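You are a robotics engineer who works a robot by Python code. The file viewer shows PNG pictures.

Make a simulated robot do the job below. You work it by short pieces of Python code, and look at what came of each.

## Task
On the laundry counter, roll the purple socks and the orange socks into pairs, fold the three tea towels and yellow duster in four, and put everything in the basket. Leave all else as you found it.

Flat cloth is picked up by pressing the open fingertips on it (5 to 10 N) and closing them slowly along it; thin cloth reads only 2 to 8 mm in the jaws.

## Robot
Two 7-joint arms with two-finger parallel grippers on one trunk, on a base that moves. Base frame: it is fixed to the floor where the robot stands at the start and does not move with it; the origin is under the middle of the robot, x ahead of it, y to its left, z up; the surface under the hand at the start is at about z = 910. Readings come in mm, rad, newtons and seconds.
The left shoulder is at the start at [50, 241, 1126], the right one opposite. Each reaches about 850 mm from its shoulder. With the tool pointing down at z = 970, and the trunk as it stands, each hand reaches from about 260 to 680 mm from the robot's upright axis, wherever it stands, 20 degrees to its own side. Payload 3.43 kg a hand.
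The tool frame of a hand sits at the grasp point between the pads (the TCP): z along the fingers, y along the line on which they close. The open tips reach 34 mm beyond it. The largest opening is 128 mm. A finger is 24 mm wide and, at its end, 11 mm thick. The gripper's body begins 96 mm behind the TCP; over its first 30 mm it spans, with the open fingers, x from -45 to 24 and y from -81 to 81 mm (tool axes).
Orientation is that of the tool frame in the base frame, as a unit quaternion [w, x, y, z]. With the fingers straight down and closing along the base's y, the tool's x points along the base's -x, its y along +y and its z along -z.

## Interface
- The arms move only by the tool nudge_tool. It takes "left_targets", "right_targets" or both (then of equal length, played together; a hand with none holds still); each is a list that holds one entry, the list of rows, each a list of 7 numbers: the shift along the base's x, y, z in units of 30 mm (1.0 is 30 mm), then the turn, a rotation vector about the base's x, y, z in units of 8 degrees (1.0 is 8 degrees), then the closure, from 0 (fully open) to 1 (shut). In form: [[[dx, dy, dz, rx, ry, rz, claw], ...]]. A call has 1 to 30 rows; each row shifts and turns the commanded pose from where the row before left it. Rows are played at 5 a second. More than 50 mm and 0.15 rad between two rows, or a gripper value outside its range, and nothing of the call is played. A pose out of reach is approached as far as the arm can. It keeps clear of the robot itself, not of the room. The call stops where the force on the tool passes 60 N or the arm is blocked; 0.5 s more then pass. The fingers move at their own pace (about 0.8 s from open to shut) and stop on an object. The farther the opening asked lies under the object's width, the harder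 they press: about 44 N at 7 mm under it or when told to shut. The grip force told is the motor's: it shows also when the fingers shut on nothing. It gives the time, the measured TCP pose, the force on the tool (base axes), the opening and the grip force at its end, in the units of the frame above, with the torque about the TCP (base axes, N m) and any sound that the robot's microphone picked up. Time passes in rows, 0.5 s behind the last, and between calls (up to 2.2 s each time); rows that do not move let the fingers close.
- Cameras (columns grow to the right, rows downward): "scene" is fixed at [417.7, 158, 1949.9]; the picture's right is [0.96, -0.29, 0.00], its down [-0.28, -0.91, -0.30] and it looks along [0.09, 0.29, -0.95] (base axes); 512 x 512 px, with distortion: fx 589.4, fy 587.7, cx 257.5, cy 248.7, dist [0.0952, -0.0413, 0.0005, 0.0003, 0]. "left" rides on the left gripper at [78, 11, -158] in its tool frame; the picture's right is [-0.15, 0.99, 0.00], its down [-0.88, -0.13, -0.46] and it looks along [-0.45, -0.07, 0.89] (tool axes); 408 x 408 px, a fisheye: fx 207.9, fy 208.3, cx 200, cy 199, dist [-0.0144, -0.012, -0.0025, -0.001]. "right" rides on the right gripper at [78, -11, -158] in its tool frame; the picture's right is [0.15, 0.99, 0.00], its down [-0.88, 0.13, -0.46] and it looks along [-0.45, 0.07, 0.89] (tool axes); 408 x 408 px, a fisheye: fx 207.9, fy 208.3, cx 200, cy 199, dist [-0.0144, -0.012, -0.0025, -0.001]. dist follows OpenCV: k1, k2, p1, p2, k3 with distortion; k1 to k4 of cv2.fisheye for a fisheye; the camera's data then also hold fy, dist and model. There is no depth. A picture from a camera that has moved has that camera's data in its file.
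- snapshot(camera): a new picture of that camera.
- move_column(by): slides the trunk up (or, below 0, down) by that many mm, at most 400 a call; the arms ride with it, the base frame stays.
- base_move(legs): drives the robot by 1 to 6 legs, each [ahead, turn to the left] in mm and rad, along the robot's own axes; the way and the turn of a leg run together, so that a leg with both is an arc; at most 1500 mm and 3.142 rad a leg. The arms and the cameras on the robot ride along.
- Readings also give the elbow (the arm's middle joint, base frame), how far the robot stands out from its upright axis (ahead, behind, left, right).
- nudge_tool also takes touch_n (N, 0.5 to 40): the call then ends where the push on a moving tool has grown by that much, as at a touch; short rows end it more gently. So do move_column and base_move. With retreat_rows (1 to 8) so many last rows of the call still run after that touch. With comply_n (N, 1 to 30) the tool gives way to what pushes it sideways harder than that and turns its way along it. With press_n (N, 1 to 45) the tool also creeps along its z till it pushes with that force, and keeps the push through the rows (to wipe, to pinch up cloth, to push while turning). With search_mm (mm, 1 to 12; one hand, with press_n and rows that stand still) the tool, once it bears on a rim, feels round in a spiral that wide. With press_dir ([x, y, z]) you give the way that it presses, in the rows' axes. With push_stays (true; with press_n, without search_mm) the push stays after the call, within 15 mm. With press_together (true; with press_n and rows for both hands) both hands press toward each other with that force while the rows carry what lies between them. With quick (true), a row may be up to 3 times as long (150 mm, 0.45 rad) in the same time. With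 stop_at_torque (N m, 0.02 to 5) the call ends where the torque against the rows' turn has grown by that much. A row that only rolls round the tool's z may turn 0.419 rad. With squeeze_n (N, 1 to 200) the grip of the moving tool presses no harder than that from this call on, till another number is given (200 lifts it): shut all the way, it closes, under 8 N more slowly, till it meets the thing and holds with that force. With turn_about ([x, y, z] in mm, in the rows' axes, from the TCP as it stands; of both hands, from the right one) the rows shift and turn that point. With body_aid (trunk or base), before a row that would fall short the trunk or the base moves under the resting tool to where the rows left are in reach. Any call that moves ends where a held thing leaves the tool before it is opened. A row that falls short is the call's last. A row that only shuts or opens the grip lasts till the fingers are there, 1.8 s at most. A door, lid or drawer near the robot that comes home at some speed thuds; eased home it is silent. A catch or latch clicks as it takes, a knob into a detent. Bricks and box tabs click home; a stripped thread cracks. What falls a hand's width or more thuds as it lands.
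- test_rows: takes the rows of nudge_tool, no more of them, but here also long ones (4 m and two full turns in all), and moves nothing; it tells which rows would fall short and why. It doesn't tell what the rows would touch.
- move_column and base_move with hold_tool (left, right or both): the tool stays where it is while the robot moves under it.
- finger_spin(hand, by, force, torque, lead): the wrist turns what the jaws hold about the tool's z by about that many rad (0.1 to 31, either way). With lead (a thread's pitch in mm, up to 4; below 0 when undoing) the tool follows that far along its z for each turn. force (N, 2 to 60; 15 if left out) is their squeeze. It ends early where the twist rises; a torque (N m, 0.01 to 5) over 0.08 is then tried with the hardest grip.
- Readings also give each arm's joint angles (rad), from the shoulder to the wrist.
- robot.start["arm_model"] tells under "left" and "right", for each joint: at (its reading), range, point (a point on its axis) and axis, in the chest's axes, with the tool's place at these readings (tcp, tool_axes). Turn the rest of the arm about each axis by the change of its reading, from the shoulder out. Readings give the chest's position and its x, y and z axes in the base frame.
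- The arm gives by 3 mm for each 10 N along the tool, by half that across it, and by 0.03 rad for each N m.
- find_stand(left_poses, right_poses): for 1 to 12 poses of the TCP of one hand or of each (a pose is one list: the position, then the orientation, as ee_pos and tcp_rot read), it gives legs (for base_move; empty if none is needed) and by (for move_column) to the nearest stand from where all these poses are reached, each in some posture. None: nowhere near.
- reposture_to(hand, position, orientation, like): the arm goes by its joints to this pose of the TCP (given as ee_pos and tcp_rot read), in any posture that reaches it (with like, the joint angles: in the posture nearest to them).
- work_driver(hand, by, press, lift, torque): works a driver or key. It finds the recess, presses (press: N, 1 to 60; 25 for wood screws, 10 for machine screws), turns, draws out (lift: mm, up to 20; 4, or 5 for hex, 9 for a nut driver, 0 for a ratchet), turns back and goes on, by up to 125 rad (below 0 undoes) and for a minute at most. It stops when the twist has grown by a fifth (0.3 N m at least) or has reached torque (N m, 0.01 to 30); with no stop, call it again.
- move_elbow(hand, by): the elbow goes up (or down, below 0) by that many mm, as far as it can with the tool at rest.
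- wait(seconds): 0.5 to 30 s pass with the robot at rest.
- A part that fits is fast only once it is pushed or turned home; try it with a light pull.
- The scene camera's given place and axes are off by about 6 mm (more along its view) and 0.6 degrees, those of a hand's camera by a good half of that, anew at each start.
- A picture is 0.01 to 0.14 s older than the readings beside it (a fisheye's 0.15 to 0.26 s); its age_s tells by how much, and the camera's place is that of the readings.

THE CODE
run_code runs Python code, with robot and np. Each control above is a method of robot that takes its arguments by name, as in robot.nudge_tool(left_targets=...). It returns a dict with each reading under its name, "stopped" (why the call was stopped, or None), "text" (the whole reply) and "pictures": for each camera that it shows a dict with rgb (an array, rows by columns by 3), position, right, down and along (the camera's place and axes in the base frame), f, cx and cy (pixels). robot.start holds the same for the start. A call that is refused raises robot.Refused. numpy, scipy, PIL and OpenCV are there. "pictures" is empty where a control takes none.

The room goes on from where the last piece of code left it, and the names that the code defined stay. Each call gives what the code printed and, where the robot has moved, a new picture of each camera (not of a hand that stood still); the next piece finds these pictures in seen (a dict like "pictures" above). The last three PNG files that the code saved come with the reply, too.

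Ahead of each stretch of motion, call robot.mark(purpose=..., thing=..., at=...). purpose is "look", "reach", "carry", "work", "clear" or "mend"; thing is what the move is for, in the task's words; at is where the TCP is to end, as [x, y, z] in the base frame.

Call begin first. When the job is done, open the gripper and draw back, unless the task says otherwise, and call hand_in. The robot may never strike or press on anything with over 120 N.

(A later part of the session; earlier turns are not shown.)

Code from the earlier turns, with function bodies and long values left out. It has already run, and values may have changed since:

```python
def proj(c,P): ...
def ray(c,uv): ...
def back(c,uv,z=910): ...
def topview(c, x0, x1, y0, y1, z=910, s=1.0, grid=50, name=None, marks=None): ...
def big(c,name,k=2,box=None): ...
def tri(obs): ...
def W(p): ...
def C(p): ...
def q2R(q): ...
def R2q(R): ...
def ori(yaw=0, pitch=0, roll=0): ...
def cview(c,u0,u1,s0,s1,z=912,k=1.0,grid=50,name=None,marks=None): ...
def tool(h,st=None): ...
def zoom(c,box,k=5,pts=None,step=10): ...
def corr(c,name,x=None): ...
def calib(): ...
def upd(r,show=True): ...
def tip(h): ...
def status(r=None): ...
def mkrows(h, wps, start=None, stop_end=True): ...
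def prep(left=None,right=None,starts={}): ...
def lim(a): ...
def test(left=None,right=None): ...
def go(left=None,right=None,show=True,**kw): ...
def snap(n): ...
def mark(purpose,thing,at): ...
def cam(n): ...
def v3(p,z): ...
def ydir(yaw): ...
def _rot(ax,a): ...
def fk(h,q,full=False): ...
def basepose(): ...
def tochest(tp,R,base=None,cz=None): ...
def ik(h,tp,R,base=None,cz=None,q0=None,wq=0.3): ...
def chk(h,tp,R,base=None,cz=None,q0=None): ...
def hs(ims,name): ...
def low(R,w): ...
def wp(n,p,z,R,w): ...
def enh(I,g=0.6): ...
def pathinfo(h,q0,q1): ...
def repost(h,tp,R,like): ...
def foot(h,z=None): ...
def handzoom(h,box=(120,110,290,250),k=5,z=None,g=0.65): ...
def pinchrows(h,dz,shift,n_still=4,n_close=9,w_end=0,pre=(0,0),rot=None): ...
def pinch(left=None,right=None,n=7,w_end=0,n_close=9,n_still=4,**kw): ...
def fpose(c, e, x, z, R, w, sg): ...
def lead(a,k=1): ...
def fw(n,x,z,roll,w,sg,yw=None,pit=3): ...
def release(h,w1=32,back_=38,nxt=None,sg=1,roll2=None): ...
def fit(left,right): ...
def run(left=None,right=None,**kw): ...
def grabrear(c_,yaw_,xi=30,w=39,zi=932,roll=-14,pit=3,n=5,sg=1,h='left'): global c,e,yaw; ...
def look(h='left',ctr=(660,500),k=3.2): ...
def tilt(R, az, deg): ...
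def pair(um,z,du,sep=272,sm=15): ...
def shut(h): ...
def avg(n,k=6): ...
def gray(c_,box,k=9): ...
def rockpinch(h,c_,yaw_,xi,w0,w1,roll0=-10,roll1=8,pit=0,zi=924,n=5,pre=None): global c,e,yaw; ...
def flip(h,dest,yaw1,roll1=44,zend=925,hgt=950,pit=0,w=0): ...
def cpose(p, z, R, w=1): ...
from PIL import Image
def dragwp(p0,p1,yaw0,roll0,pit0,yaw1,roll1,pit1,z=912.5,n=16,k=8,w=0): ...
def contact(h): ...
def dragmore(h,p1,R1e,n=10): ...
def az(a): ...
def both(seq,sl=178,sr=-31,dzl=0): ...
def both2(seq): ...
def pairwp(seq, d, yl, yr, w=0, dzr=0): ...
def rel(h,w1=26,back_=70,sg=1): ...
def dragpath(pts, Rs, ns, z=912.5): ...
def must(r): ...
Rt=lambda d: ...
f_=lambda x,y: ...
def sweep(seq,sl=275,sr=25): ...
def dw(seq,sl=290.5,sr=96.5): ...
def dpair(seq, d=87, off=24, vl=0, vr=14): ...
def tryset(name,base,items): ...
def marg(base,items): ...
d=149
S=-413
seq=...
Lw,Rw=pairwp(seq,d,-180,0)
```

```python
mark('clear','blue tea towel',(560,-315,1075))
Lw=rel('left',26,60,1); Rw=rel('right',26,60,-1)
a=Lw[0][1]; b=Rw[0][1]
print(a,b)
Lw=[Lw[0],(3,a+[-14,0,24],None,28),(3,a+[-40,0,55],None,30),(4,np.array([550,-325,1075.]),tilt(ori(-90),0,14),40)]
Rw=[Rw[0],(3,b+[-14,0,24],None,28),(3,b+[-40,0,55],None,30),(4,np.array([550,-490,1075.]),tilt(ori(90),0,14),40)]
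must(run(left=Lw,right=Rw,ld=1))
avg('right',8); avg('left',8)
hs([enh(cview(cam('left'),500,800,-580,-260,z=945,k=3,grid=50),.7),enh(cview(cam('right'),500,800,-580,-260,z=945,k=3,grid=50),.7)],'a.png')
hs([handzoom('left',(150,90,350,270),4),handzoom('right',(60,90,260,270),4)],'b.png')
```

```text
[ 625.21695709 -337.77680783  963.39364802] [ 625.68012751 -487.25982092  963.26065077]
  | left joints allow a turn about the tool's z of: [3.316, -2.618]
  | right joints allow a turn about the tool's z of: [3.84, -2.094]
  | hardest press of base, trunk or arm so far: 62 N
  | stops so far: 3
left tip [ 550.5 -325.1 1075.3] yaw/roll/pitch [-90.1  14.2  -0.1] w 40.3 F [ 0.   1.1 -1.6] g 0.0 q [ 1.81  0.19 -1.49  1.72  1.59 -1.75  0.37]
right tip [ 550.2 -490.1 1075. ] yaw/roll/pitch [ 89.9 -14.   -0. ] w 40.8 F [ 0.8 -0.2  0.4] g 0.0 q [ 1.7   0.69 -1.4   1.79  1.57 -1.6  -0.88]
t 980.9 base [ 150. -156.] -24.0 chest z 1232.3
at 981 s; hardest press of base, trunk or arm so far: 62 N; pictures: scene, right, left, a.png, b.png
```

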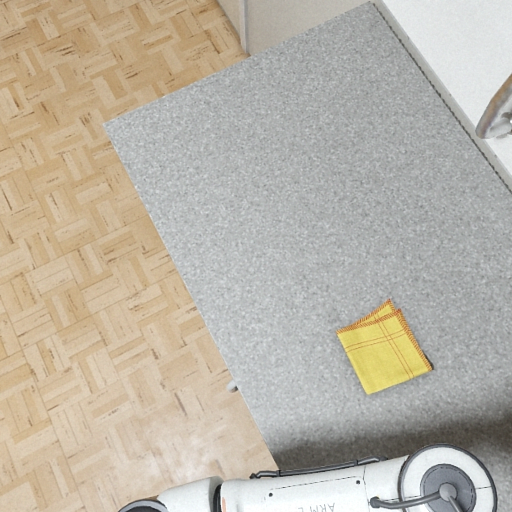

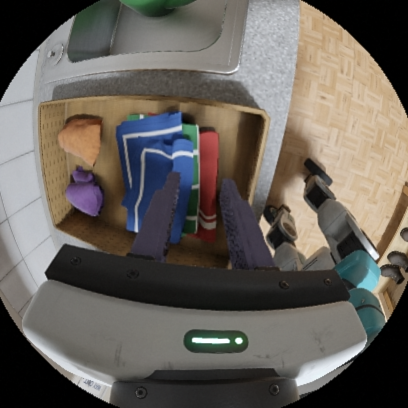

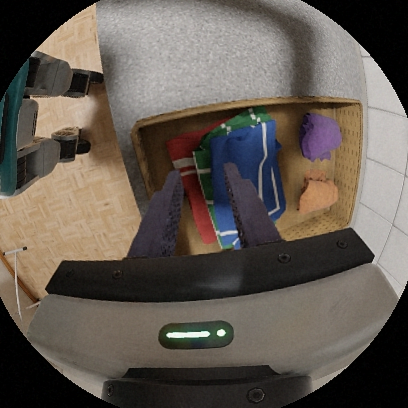

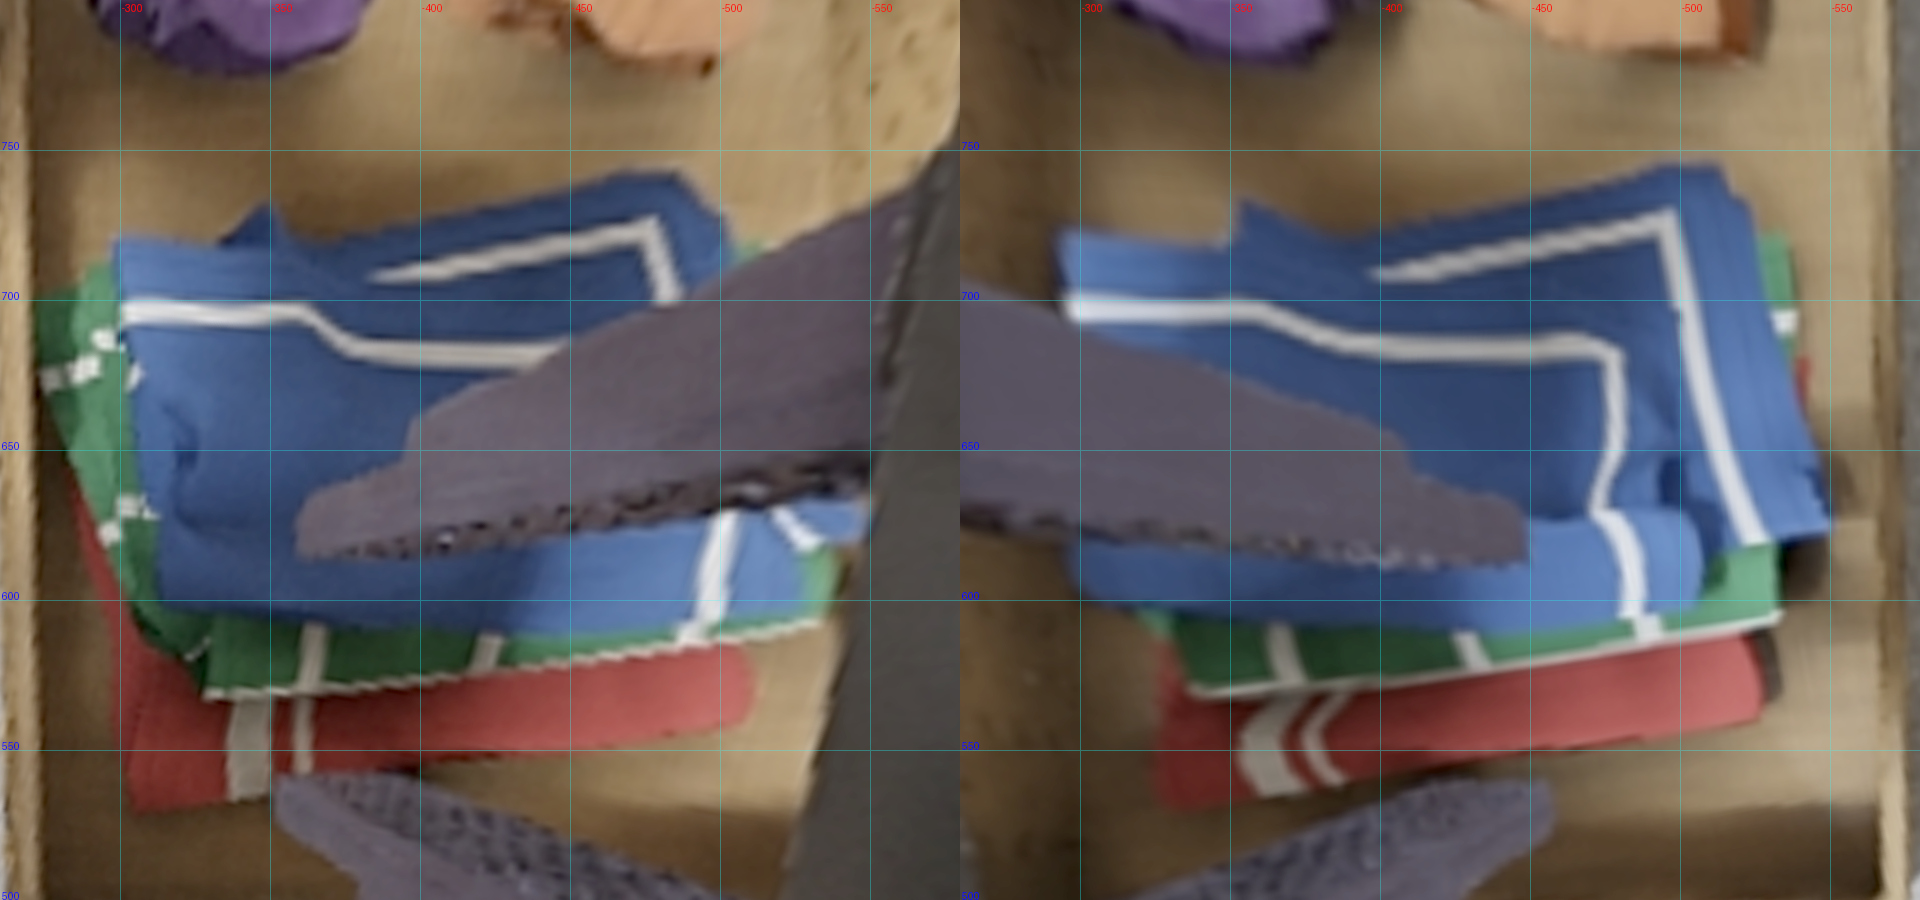

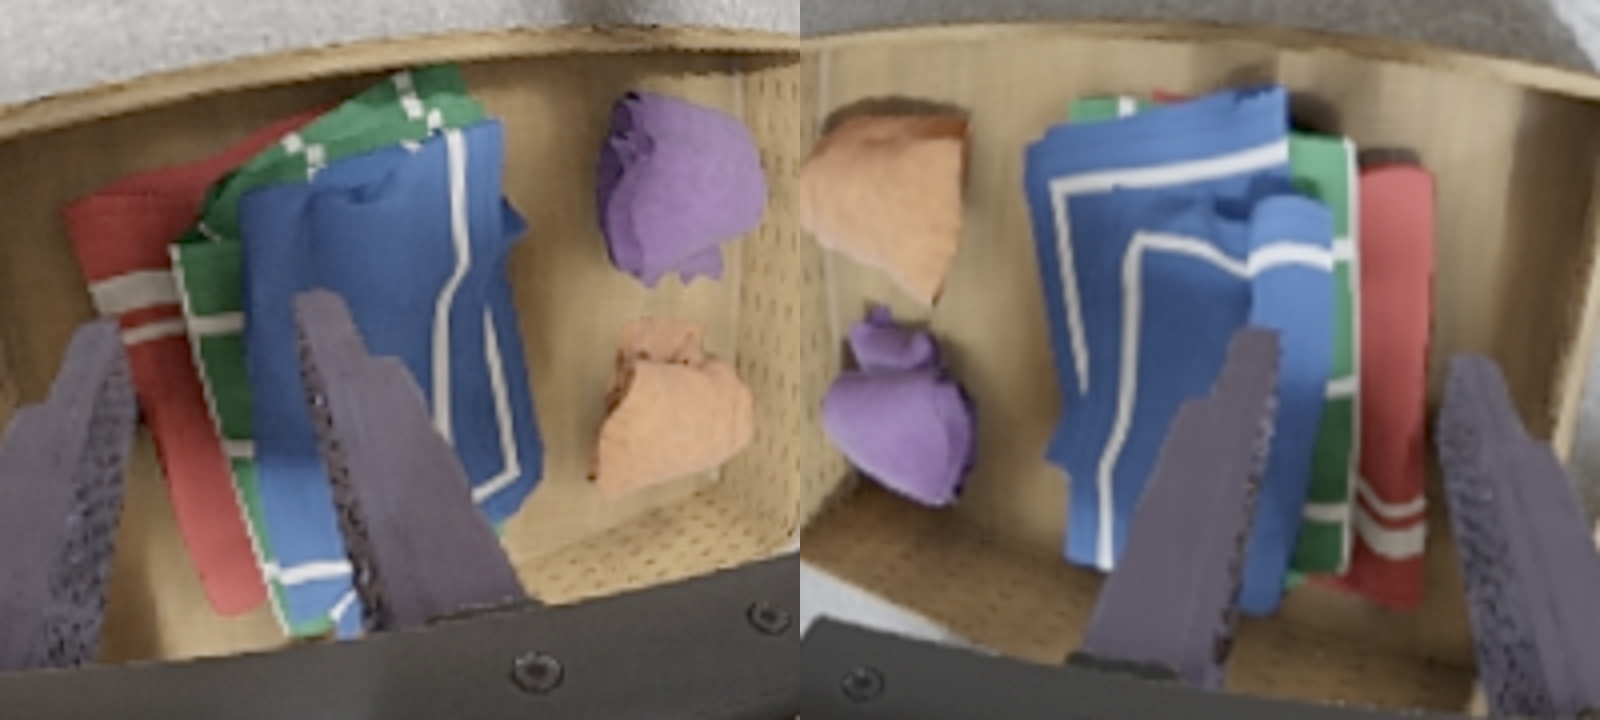

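```python
cl=cam('left'); cr=cam('right')
def pv(c,x,y,u1=800,s1=-260,k=3,z=945,x0=0):
    return proj(c,W(np.array([[u1-y/k,s1-(x-x0)/k,z]])))[0]
pairs={'stripe left end':((122,312),(1066,308)),'inner corner':((655,220),(1673,213)),'pleat':((270,203),(1243,201)),'hump stripe':((730,512),(1603,512)),'stripe nose':((705,620),(1635,612)),'green stripe end':((310,692),(1290,685)),'left hem corner':((113,240),(1060,231)),'stripe bend':((352,350),(1345,342))}
for n,(a,b) in pairs.items():
    print(n,tri([(cl,pv(cl,*a)),(cr,pv(cr,*b,x0=960))]))
hs([enh(handzoom('left',(200,105,300,255),6),.9),enh(handzoom('right',(105,105,225,255),6),.9)],'b.png')
```

```text
stripe left end (array([ 738.3, -162.1,  950. ]), array([0.6, 0.6]))
inner corner (array([ 821.8, -342.6,  925. ]), array([0.9, 0.9]))
pleat (array([ 789.2, -204.6,  940.6]), array([0.3, 0.3]))
hump stripe (array([ 700.5, -355.2,  971.2]), array([0.2, 0.2]))
stripe nose (array([ 674.4, -365.8,  954.7]), array([1.3, 1.3]))
green stripe end (array([ 631. , -250. ,  938.2]), array([1.1, 1.1]))
left hem corner (array([ 762.5, -154.6,  948.7]), array([1.3, 1.3]))
stripe bend (array([ 751. , -243.2,  933.6]), array([1.2, 1.2]))
at 981 s; hardest press of base, trunk or arm so far: 62 N; pictures: b.png
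```

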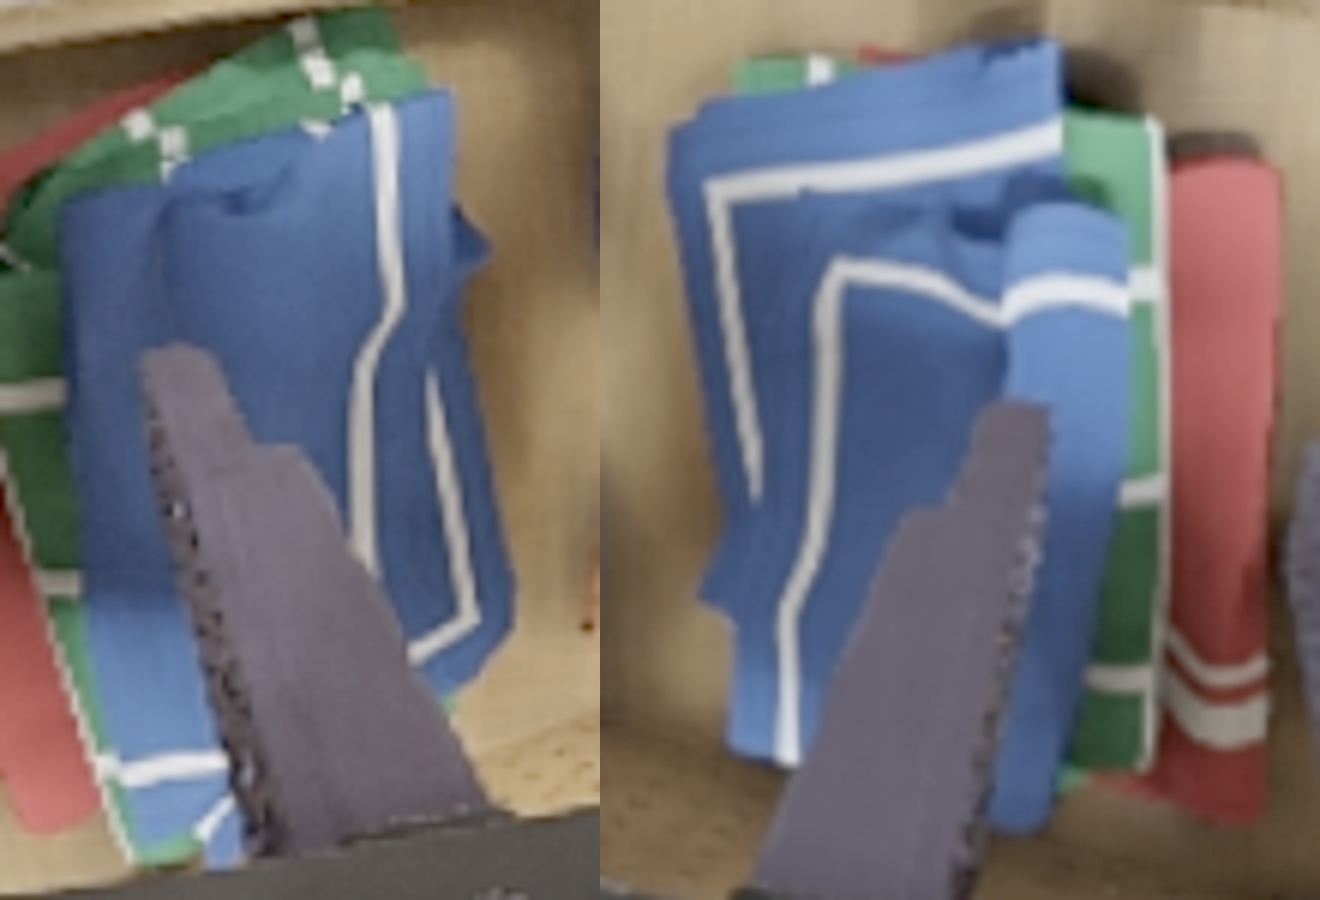

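```python
RLp=tilt(tilt(ori(-90),-90,4),0,10); RRp=tilt(tilt(ori(90),90,4),0,10)
mark('work','blue tea towel',(600,-414,945))
sl,sr=-350,-478
Lw=[(5,np.array([617,sl,992.]),RLp,6),(2,np.array([615,sl,972.]),None,6),(3,np.array([608,sl,957.]),None,6),(3,np.array([599,sl,945.]),None,6),(1,np.array([599,sl,945.]),None,6)]
Rw=[(5,np.array([622,sr,992.]),RRp,6),(2,np.array([619,sr,972.]),None,6),(3,np.array([610,sr,957.]),None,6),(3,np.array([599,sr,945.]),None,6),(1,np.array([599,sr,945.]),None,6)]
must(run(left=Lw,right=Rw))
avg('right',6); avg('left',6)
hs([handzoom('left',(120,70,370,280),4),handzoom('right',(50,80,280,290),4)],'b.png')
```

```text
| left joints allow a turn about the tool's z of: [3.142, -2.967]
  | right joints allow a turn about the tool's z of: [4.014, -1.92]
  | hardest press of base, trunk or arm so far: 62 N
  | stops so far: 3
left tip [ 598.9 -349.6  945.3] yaw/roll/pitch [-90.2  10.    4. ] w 7.0 F [0.5 1.  0.3] g 0.1 q [ 1.56  0.23 -1.63  1.59  1.38 -1.48  0.22]
right tip [ 599.2 -477.1  945.4] yaw/roll/pitch [ 90.1 -10.1   4.2] w 6.0 F [ 1.9 -0.2  0.1] g 0.0 q [ 1.48  0.55 -1.51  1.54  1.46 -1.4  -1.01]
t 984.0 base [ 150. -156.] -24.0 chest z 1232.3
at 984 s; hardest press of base, trunk or arm so far: 62 N; pictures: scene, right, left, b.png
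```

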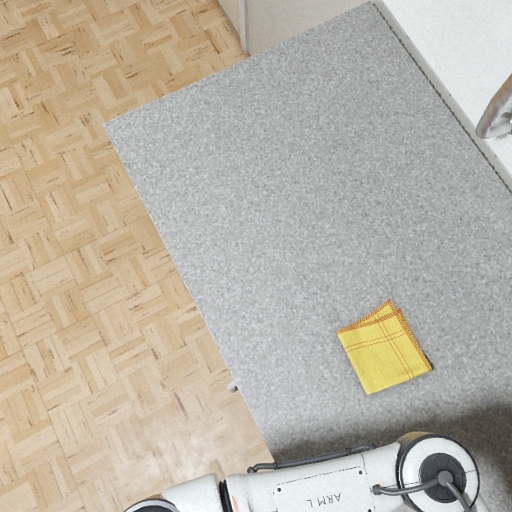

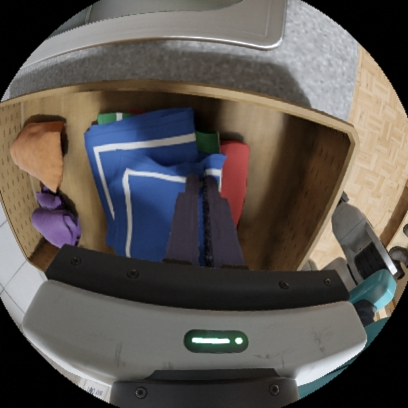

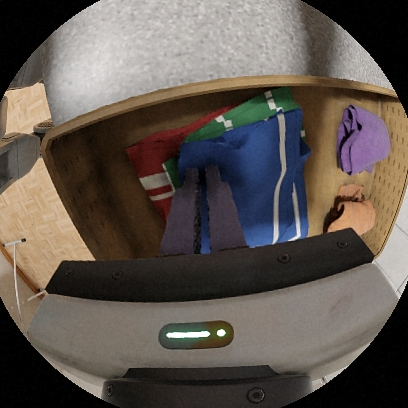

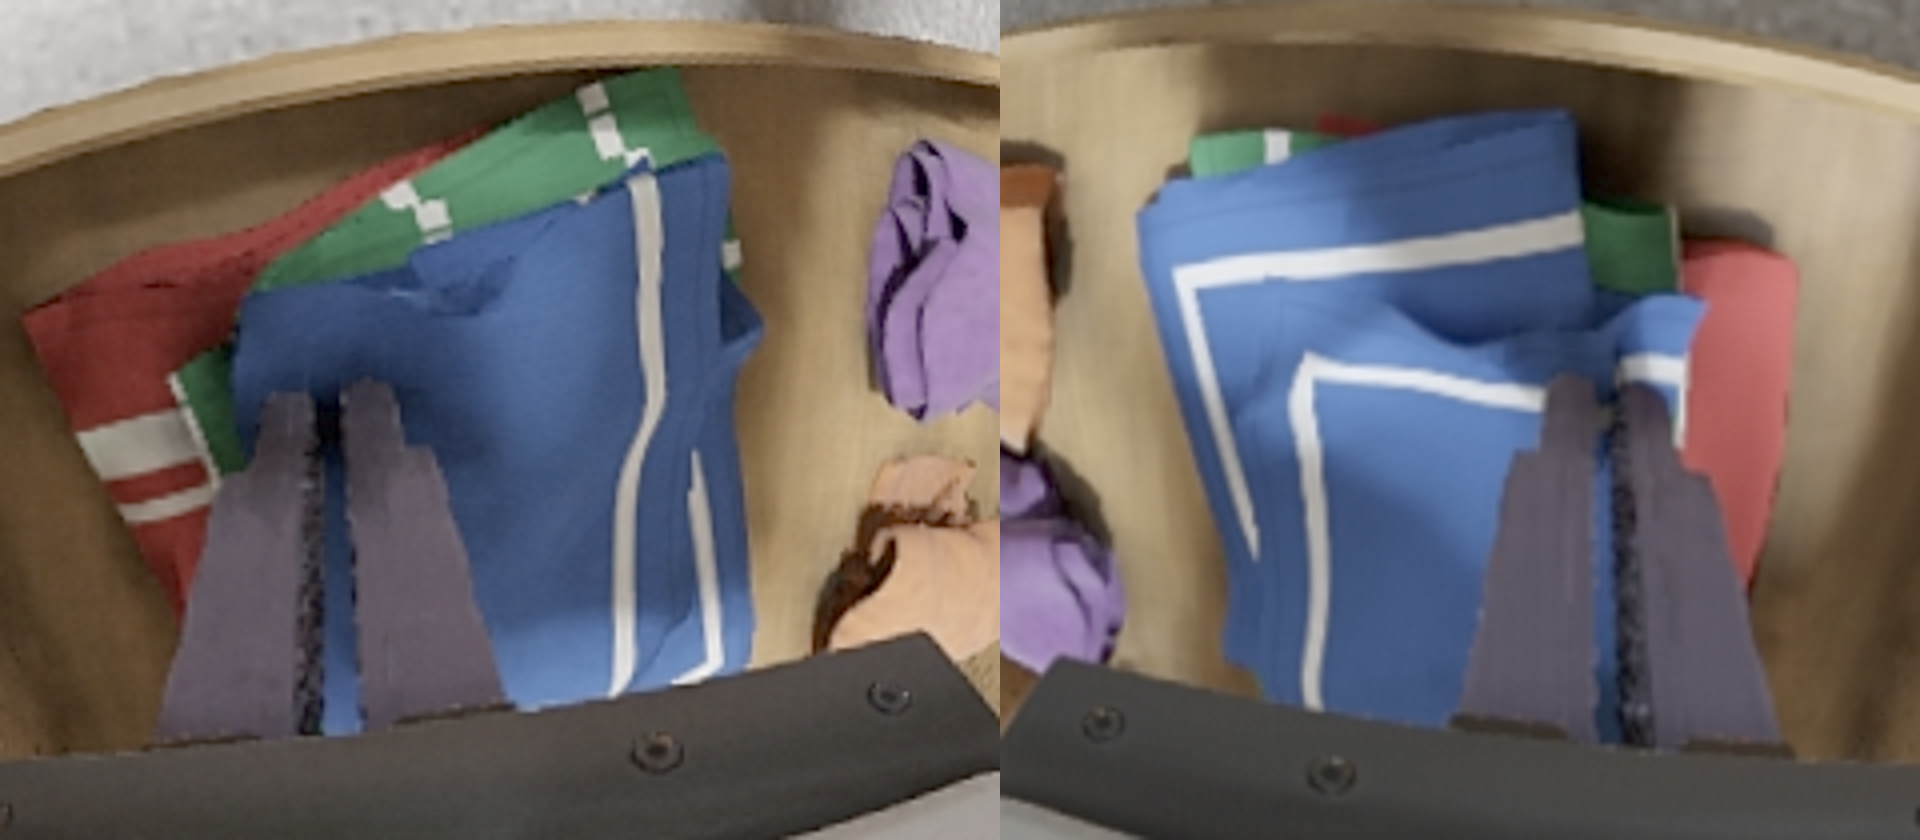

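```python
for tp,y,l in [((652,122,960),-90,4),((652,122,914),-90,4),((660,60,1120),-90,8),((640,-100,1125),-90,10),((640,-300,1120),-90,14),((745,-432,1060),-90,24),((745,-432,1060),-90,20),((630,-432,950),-90,20),((630,-432,950),-90,15)]:
    chk('left',tp,tilt(ori(y),0,l))
for tp,y,l in [((745,-432,1060),-90,24),((630,-432,950),-90,18)]:
    chk('left',tp,tilt(tilt(ori(y),-90,8),0,l))
```

```text
left [652 122 960] base None q [ 1.59  1.65 -1.6   2.06  1.51 -1.52 -0.74] err 0.0
left [652 122 914] base None q [ 1.51  1.64 -1.68  2.05  1.44 -1.37 -0.73] err 0.0
left [ 660   60 1120] base None q [ 1.85  1.39 -1.35  2.    1.71 -1.93 -0.53] err 0.0
left [ 640 -100 1125] base None q [ 1.86  0.93 -1.38  1.98  1.73 -1.87 -0.09] err 0.0
left [ 640 -300 1120] base None q [ 1.85  0.3  -1.47  1.52  1.59 -1.79  0.06] err 0.0
left [ 745 -432 1060] base None q [ 1.72 -0.21 -1.58  0.65  1.29 -1.54 -0.3 ] err 0.1
left [ 745 -432 1060] base None q [ 1.73 -0.26 -1.57  0.48  1.36 -1.54 -0.41] err 0.1
left [ 630 -432  950] base None q [ 1.51 -0.12 -1.58  1.13  1.17 -1.58  0.11] err 0.0
left [ 630 -432  950] base None q [ 1.53 -0.12 -1.58  1.06  1.27 -1.56  0.03] err 0.0
left [ 745 -432 1060] base None q [ 1.72 -0.02 -1.58  0.94  1.31 -1.43 -0.2 ] err 0.0
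left [ 630 -432  950] base None q [ 1.52  0.02 -1.59  1.31  1.2  -1.44  0.15] err 0.0
at 984 s; hardest press of base, trunk or arm so far: 62 N; pictures: none, as the robot has not moved
```

```python
for hd in (-33,-37,-40):
    for tp,l in [((745,-432,1060),24),((735,-432,1060),20),((630,-432,950),18)]:
        chk('left',tp,tilt(ori(-90),0,l),base=(150,-156,hd))
RLd=tilt(ori(-89),1,4)
mark('reach','yellow duster',(650,124,955))
Lw=[(3,np.array([594,-350,980.]),None,6),(3,np.array([590,-335,1050.]),tilt(ori(-90),0,8),20),(6,np.array([615,-120,1050.]),RLd,36),(6,np.array([645,100,1010.]),RLd,38),(3,np.array([651,124,958.]),RLd,38)]
Rw=[(3,np.array([594,-478,980.]),None,6),(3,np.array([580,-480,1050.]),tilt(ori(90),0,10),30),(6,np.array([540,-490,1090.]),tilt(ori(90),0,12),80),(6,np.array([540,-490,1090.]),None,100),(3,np.array([540,-490,1090.]),None,100)]
must(run(left=Lw,right=Rw,ld=1))
avg('right',8); avg('left',8)
A=enh(cview(cam('left'),610,780,30,210,z=914,k=5.5,grid=20,marks=C(foot('left',912))),.8);B=enh(cview(cam('right'),500,800,-580,-260,z=940,k=3,grid=50),.7)
hs([A,B],'a.png')
hs([handzoom('left',(150,70,350,270),4),handzoom('right',(60,90,260,270),4)],'b.png')
```

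```text
left [ 745 -432 1060] base (150, -156, -33) q [ 1.76  0.11 -1.65  1.01  1.34 -1.58 -0.11] err 0.0
left [ 735 -432 1060] base (150, -156, -33) q [ 1.75  0.1  -1.62  0.97  1.39 -1.6  -0.14] err 0.0
left [ 630 -432  950] base (150, -156, -33) q [ 1.59  0.12 -1.69  1.34  1.31 -1.54  0.24] err 0.0
left [ 745 -432 1060] base (150, -156, -37) q [ 1.76  0.23 -1.65  1.13  1.34 -1.6  -0.05] err 0.0
left [ 735 -432 1060] base (150, -156, -37) q [ 1.76  0.23 -1.62  1.09  1.39 -1.62 -0.08] err 0.0
left [ 630 -432  950] base (150, -156, -37) q [ 1.6   0.22 -1.69  1.43  1.31 -1.55  0.3 ] err 0.0
left [ 745 -432 1060] base (150, -156, -40) q [ 1.77  0.32 -1.65  1.21  1.33 -1.62 -0.  ] err 0.0
left [ 735 -432 1060] base (150, -156, -40) q [ 1.76  0.32 -1.62  1.18  1.38 -1.64 -0.03] err 0.0
left [ 630 -432  950] base (150, -156, -40) q [ 1.6   0.3  -1.69  1.49  1.31 -1.56  0.34] err 0.0
  | left joints allow a turn about the tool's z of: [2.269, -3.665]
  | right joints allow a turn about the tool's z of: [3.84, -2.094]
  | hardest press of base, trunk or arm so far: 62 N
  | stops so far: 3
left tip [651.2 123.8 958. ] yaw/roll/pitch [-89.1   4.2  -0.1] w 35.9 F [-0.5  1.6 -0.3] g 0.0 q [ 1.49  1.66 -1.5   2.07  1.51 -1.5  -0.73]
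right tip [ 539.9 -490.2 1089.3] yaw/roll/pitch [ 90.  -11.9  -0.2] w 100.1 F [ 1.   0.  -1.1] g 0.0 q [ 1.74  0.69 -1.4   1.78  1.63 -1.66 -0.89]
t 988.6 base [ 150. -156.] -24.0 chest z 1230.9
at 989 s; hardest press of base, trunk or arm so far: 62 N; pictures: scene, right, left, a.png, b.png
```

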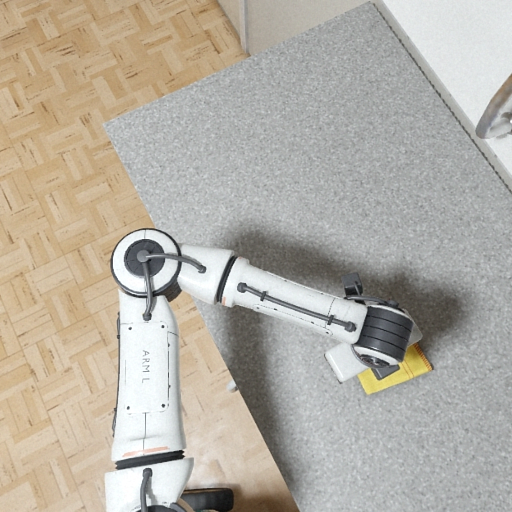

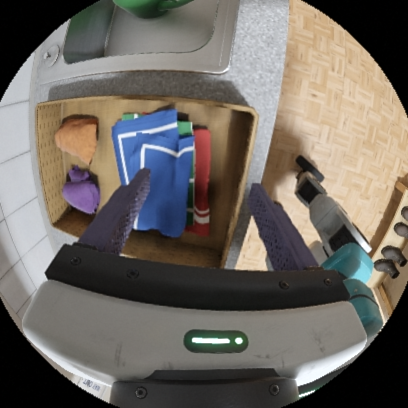

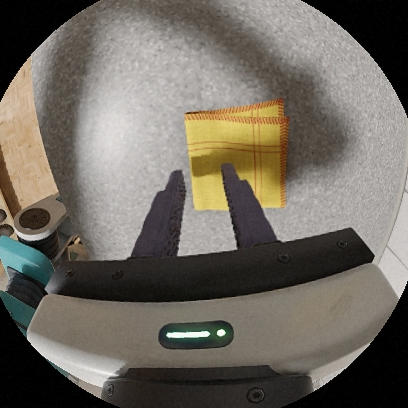

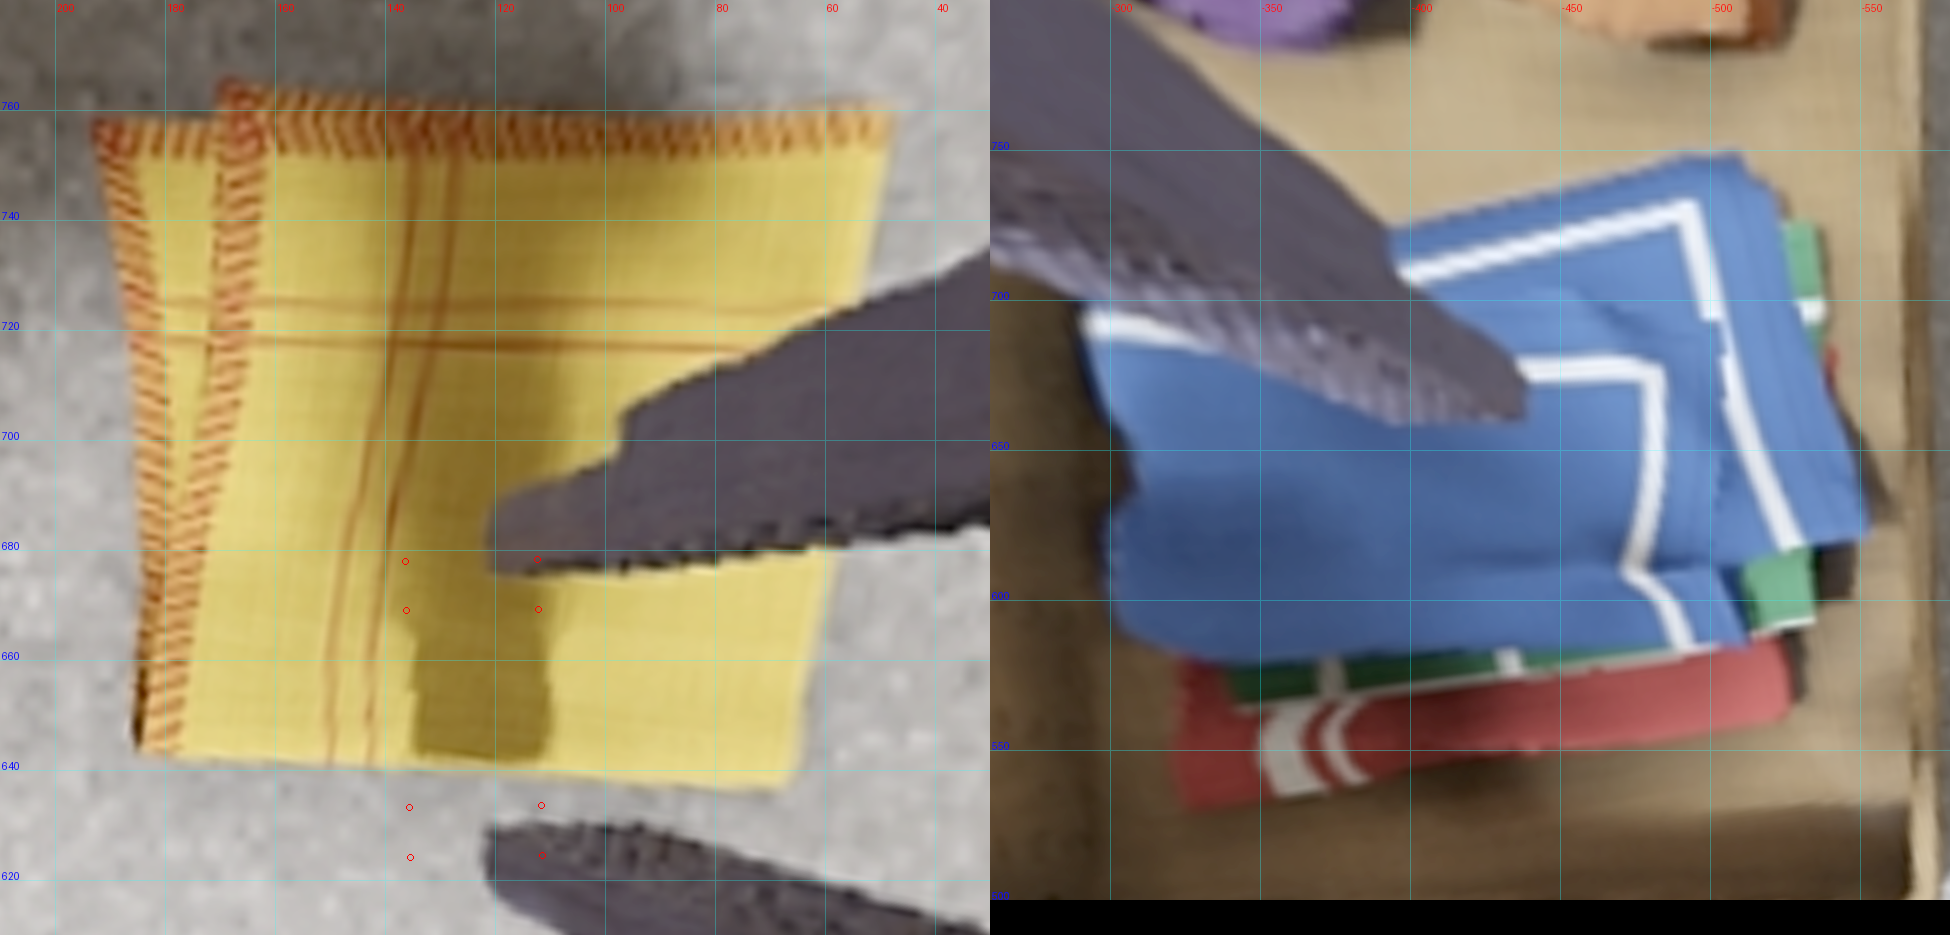

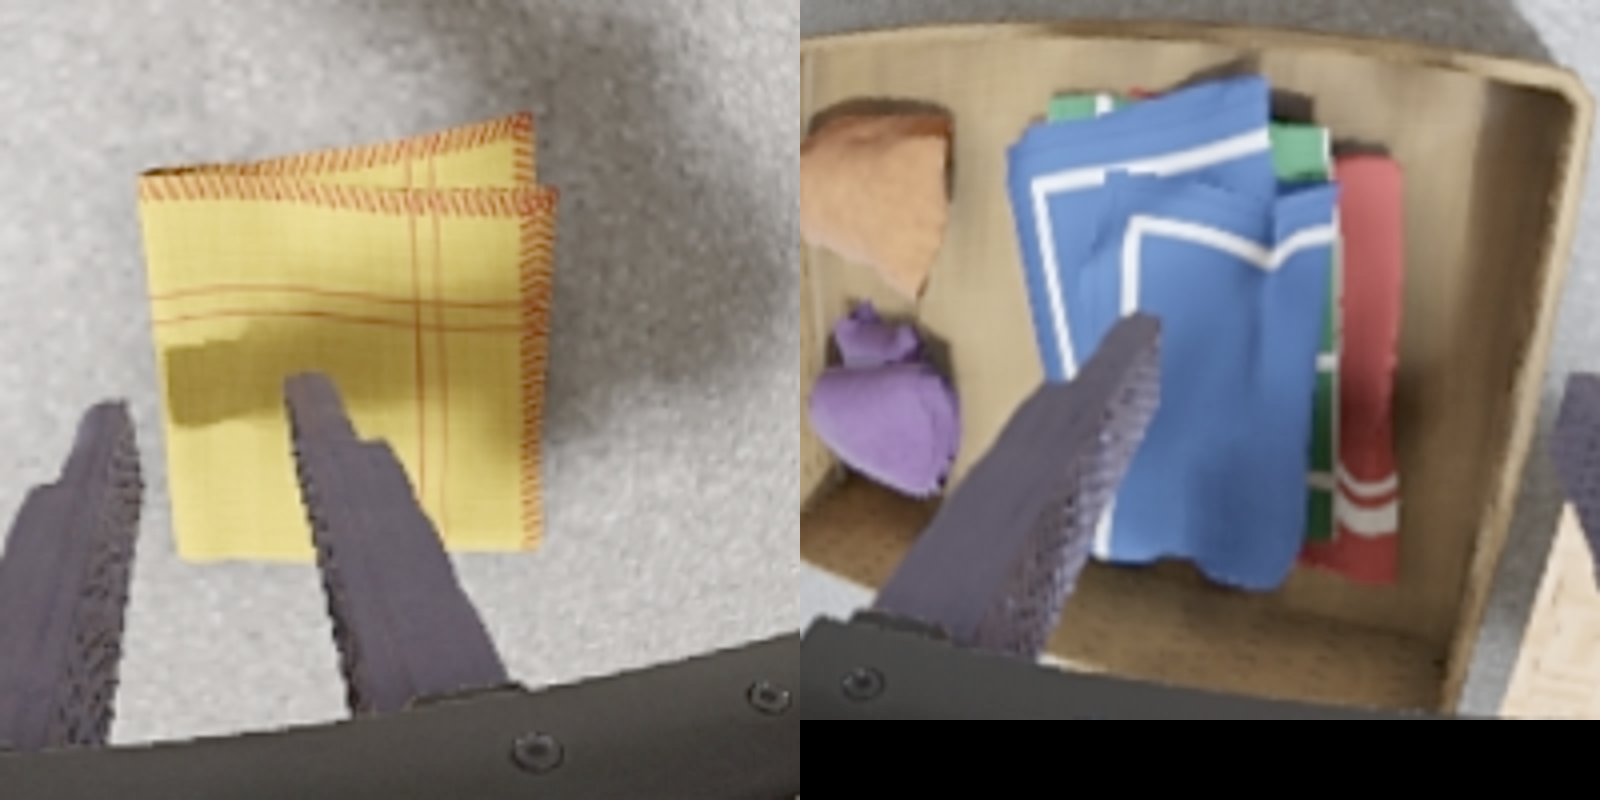

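```python
RLd=tilt(ori(-93),-3,4)
r=must(run(left=[(5,(651.5,123,926),RLd,38)],show=False))
mark('work','yellow duster',(667,122,914))
r=pinch(left=(-11,tuple(16*az(-3))),n=7,n_still=4,n_close=9)
avg('left',6); A=handzoom('left',(150,80,350,270),4)
mark('carry','yellow duster',(675,122,965))
t0_=tip('left')
r=must(run(left=[(3,(t0_[0],t0_[1],932),RLd,0),(4,(t0_[0]+10,t0_[1],968),RLd,0)]))
avg('left',6)
hs([A,handzoom('left',(150,80,350,270),4)],'b.png')
```

```text
| left joints allow a turn about the tool's z of: [2.094, -3.665]
  | hardest press of base, trunk or arm so far: 62 N
  | stops so far: 3
left tip [667.6 121.6 912.6] yaw/roll/pitch [-92.8   4.    0.3] w 7.0 F [-2.   0.5  7.8] g 25.5 q [ 1.39  1.61 -1.56  1.98  1.46 -1.36 -0.81]
right tip [ 539.2 -490.5 1089.6] yaw/roll/pitch [ 90.  -11.9  -0.2] w 100.1 F [ 0.8  0.7 -0.6] g 0.0 q [ 1.74  0.69 -1.4   1.78  1.63 -1.66 -0.89]
t 993.6 base [ 150. -156.] -24.0 chest z 1230.9
  | left joints allow a turn about the tool's z of: [2.094, -3.84]
  | hardest press of base, trunk or arm so far: 62 N
  | stops so far: 3
left tip [677.7 122.  963.5] yaw/roll/pitch [-92.9   3.8  -0.1] w 6.5 F [-0.1  1.2 -1. ] g 24.8 q [ 1.46  1.59 -1.45  1.96  1.53 -1.53 -0.83]
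right tip [ 539.5 -489.6 1087.7] yaw/roll/pitch [ 89.9 -11.8  -0.1] w 100.1 F [ 0.9 -0.2 -0.7] g 0.0 q [ 1.74  0.69 -1.4   1.78  1.63 -1.65 -0.88]
t 995.8 base [ 150. -156.] -24.0 chest z 1230.9
at 996 s; hardest press of base, trunk or arm so far: 62 N; pictures: scene, left, b.png
```

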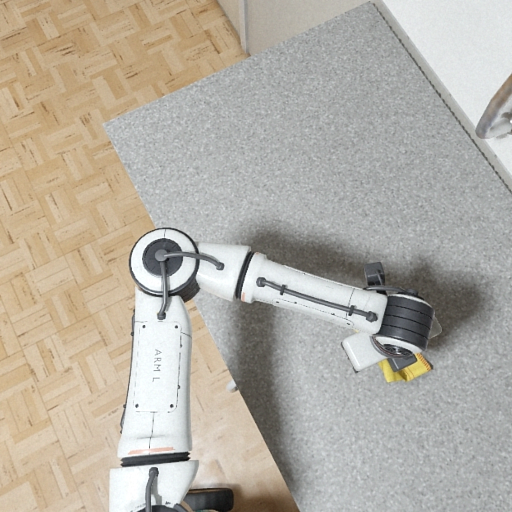

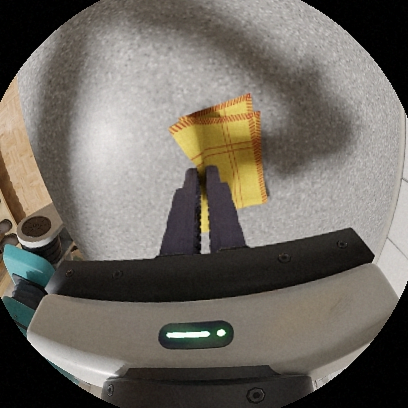

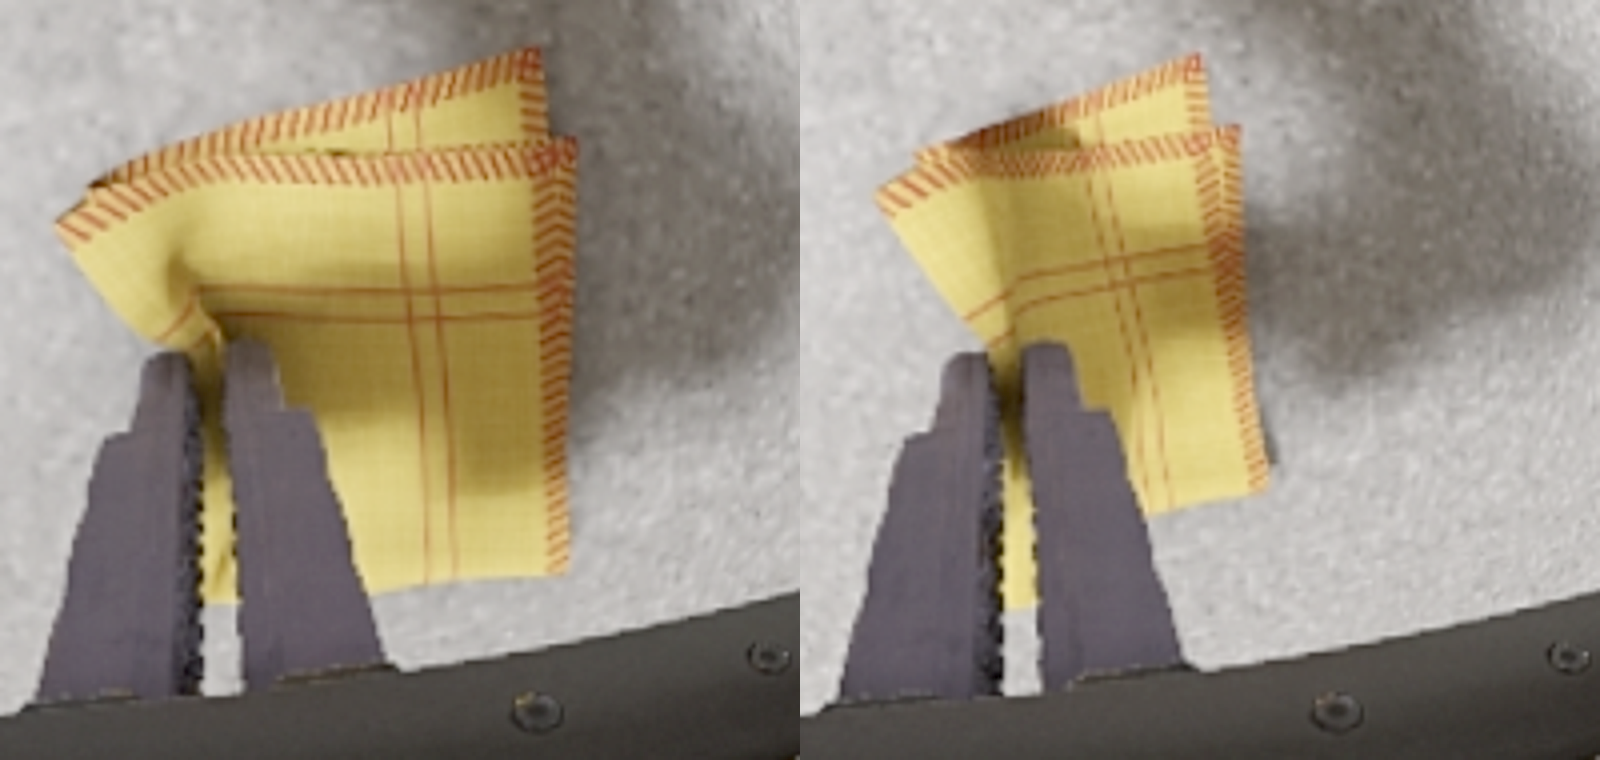

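```python
mark('carry','yellow duster',(625,-432,950))
Lw=[(5,np.array([692,118,1035.]),tilt(ori(-92),0,6),0),(5,np.array([690,50,1110.]),tilt(ori(-88),4,10),0),(5,np.array([690,-100,1128.]),tilt(ori(-82),10,14),0),(5,np.array([700,-250,1128.]),tilt(ori(-77),13,18),0)]
must(run(left=Lw,show=False))
r=must(upd(robot.base_move(legs=[[0,float(np.radians(-37-basepose()[2]))]])))
avg('right',6); avg('left',6)
hs([Image.fromarray(cam(h)['rgb']).resize((816,816),Image.BICUBIC) for h in('left','right')],'b.png')
```

```text
| hardest press of base, trunk or arm so far: 62 N
  | stops so far: 3
left tip [ 665.1 -369.3 1128.3] yaw/roll/pitch [-90.2  18.   -0.1] w 6.5 F [ 0.8  0.9 -0.8] g 24.3 q [ 1.9   0.4  -1.55  1.49  1.55 -1.8   0.13]
right tip [ 456.2 -568.2 1087.9] yaw/roll/pitch [ 77.1 -11.9  -0.1] w 100.1 F [-0.1  0.6 -0.7] g 0.2 q [ 1.74  0.68 -1.4   1.78  1.63 -1.65 -0.89]
t 1001.8 base [ 152. -160.] -36.8 chest z 1230.7
at 1003 s; hardest press of base, trunk or arm so far: 62 N; pictures: scene, right, left, b.png
```

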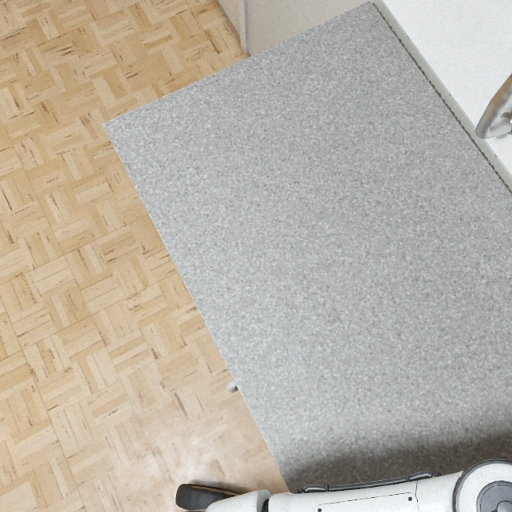

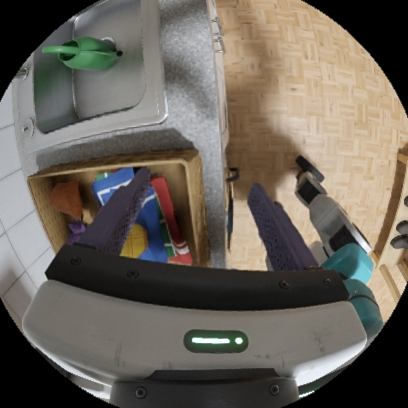

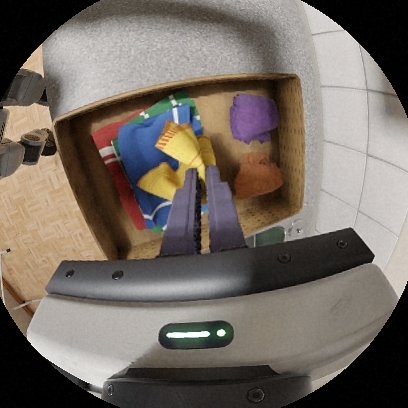

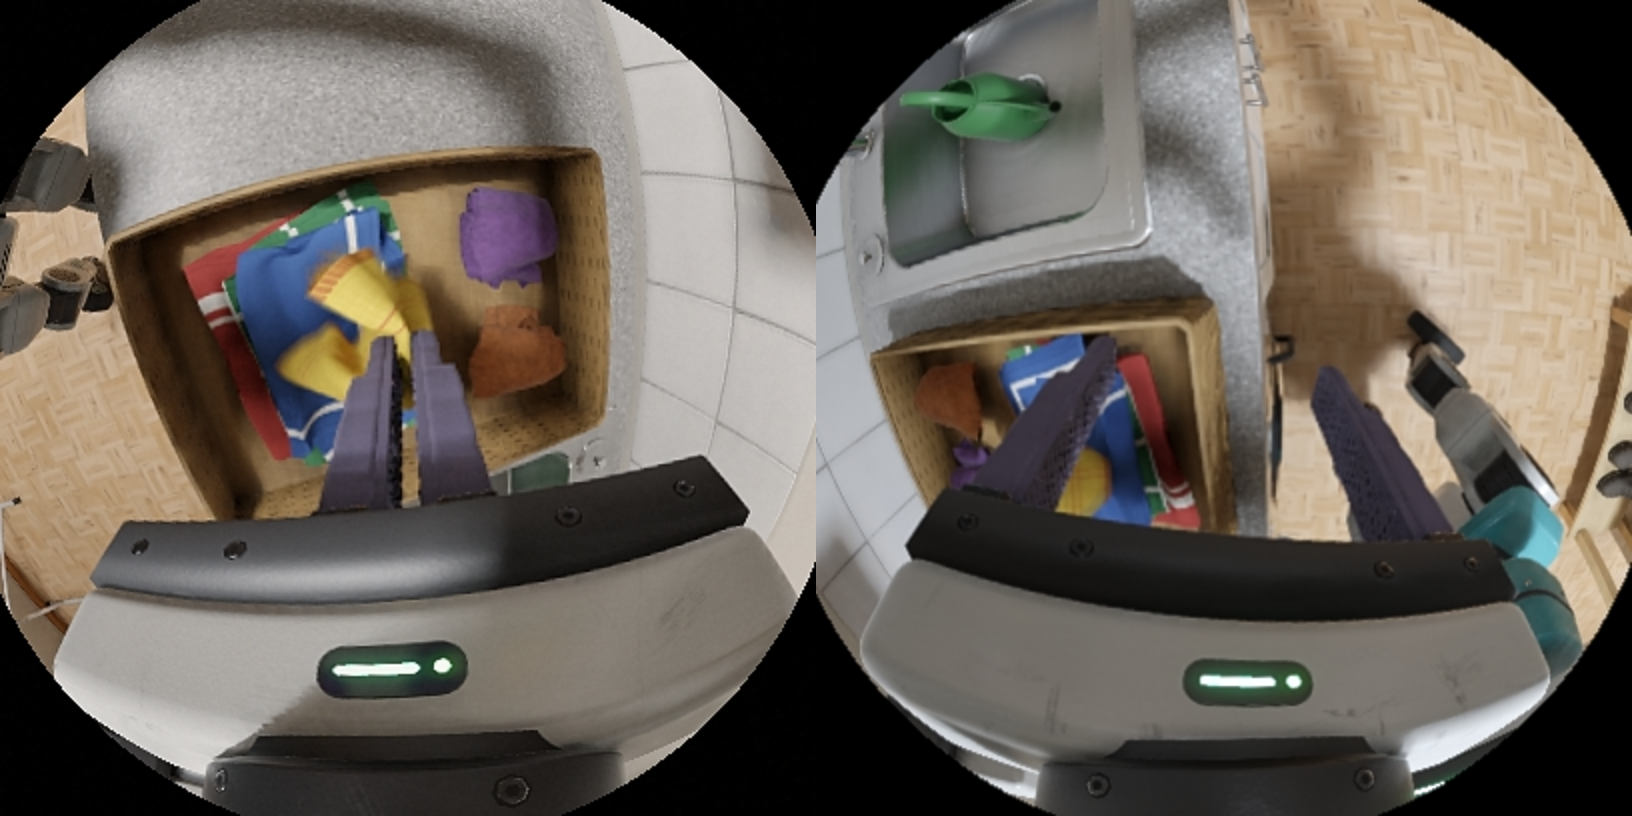

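```python
avg('left',8); avg('right',8)
hs([enh(zoom(cam('left'),(125,110,245,230),8,step=10),0.9),enh(zoom(cam('right'),(90,190,190,280),9,step=10),0.7)],'a.png')
print(C(cam('left')['position']),C(cam('right')['position']))
```

```text
[ 617.3389686  -297.16829584 1307.46731013] [ 413.03915174 -640.59299492 1274.83401049]
at 1005 s; hardest press of base, trunk or arm so far: 62 N; pictures: a.png
```

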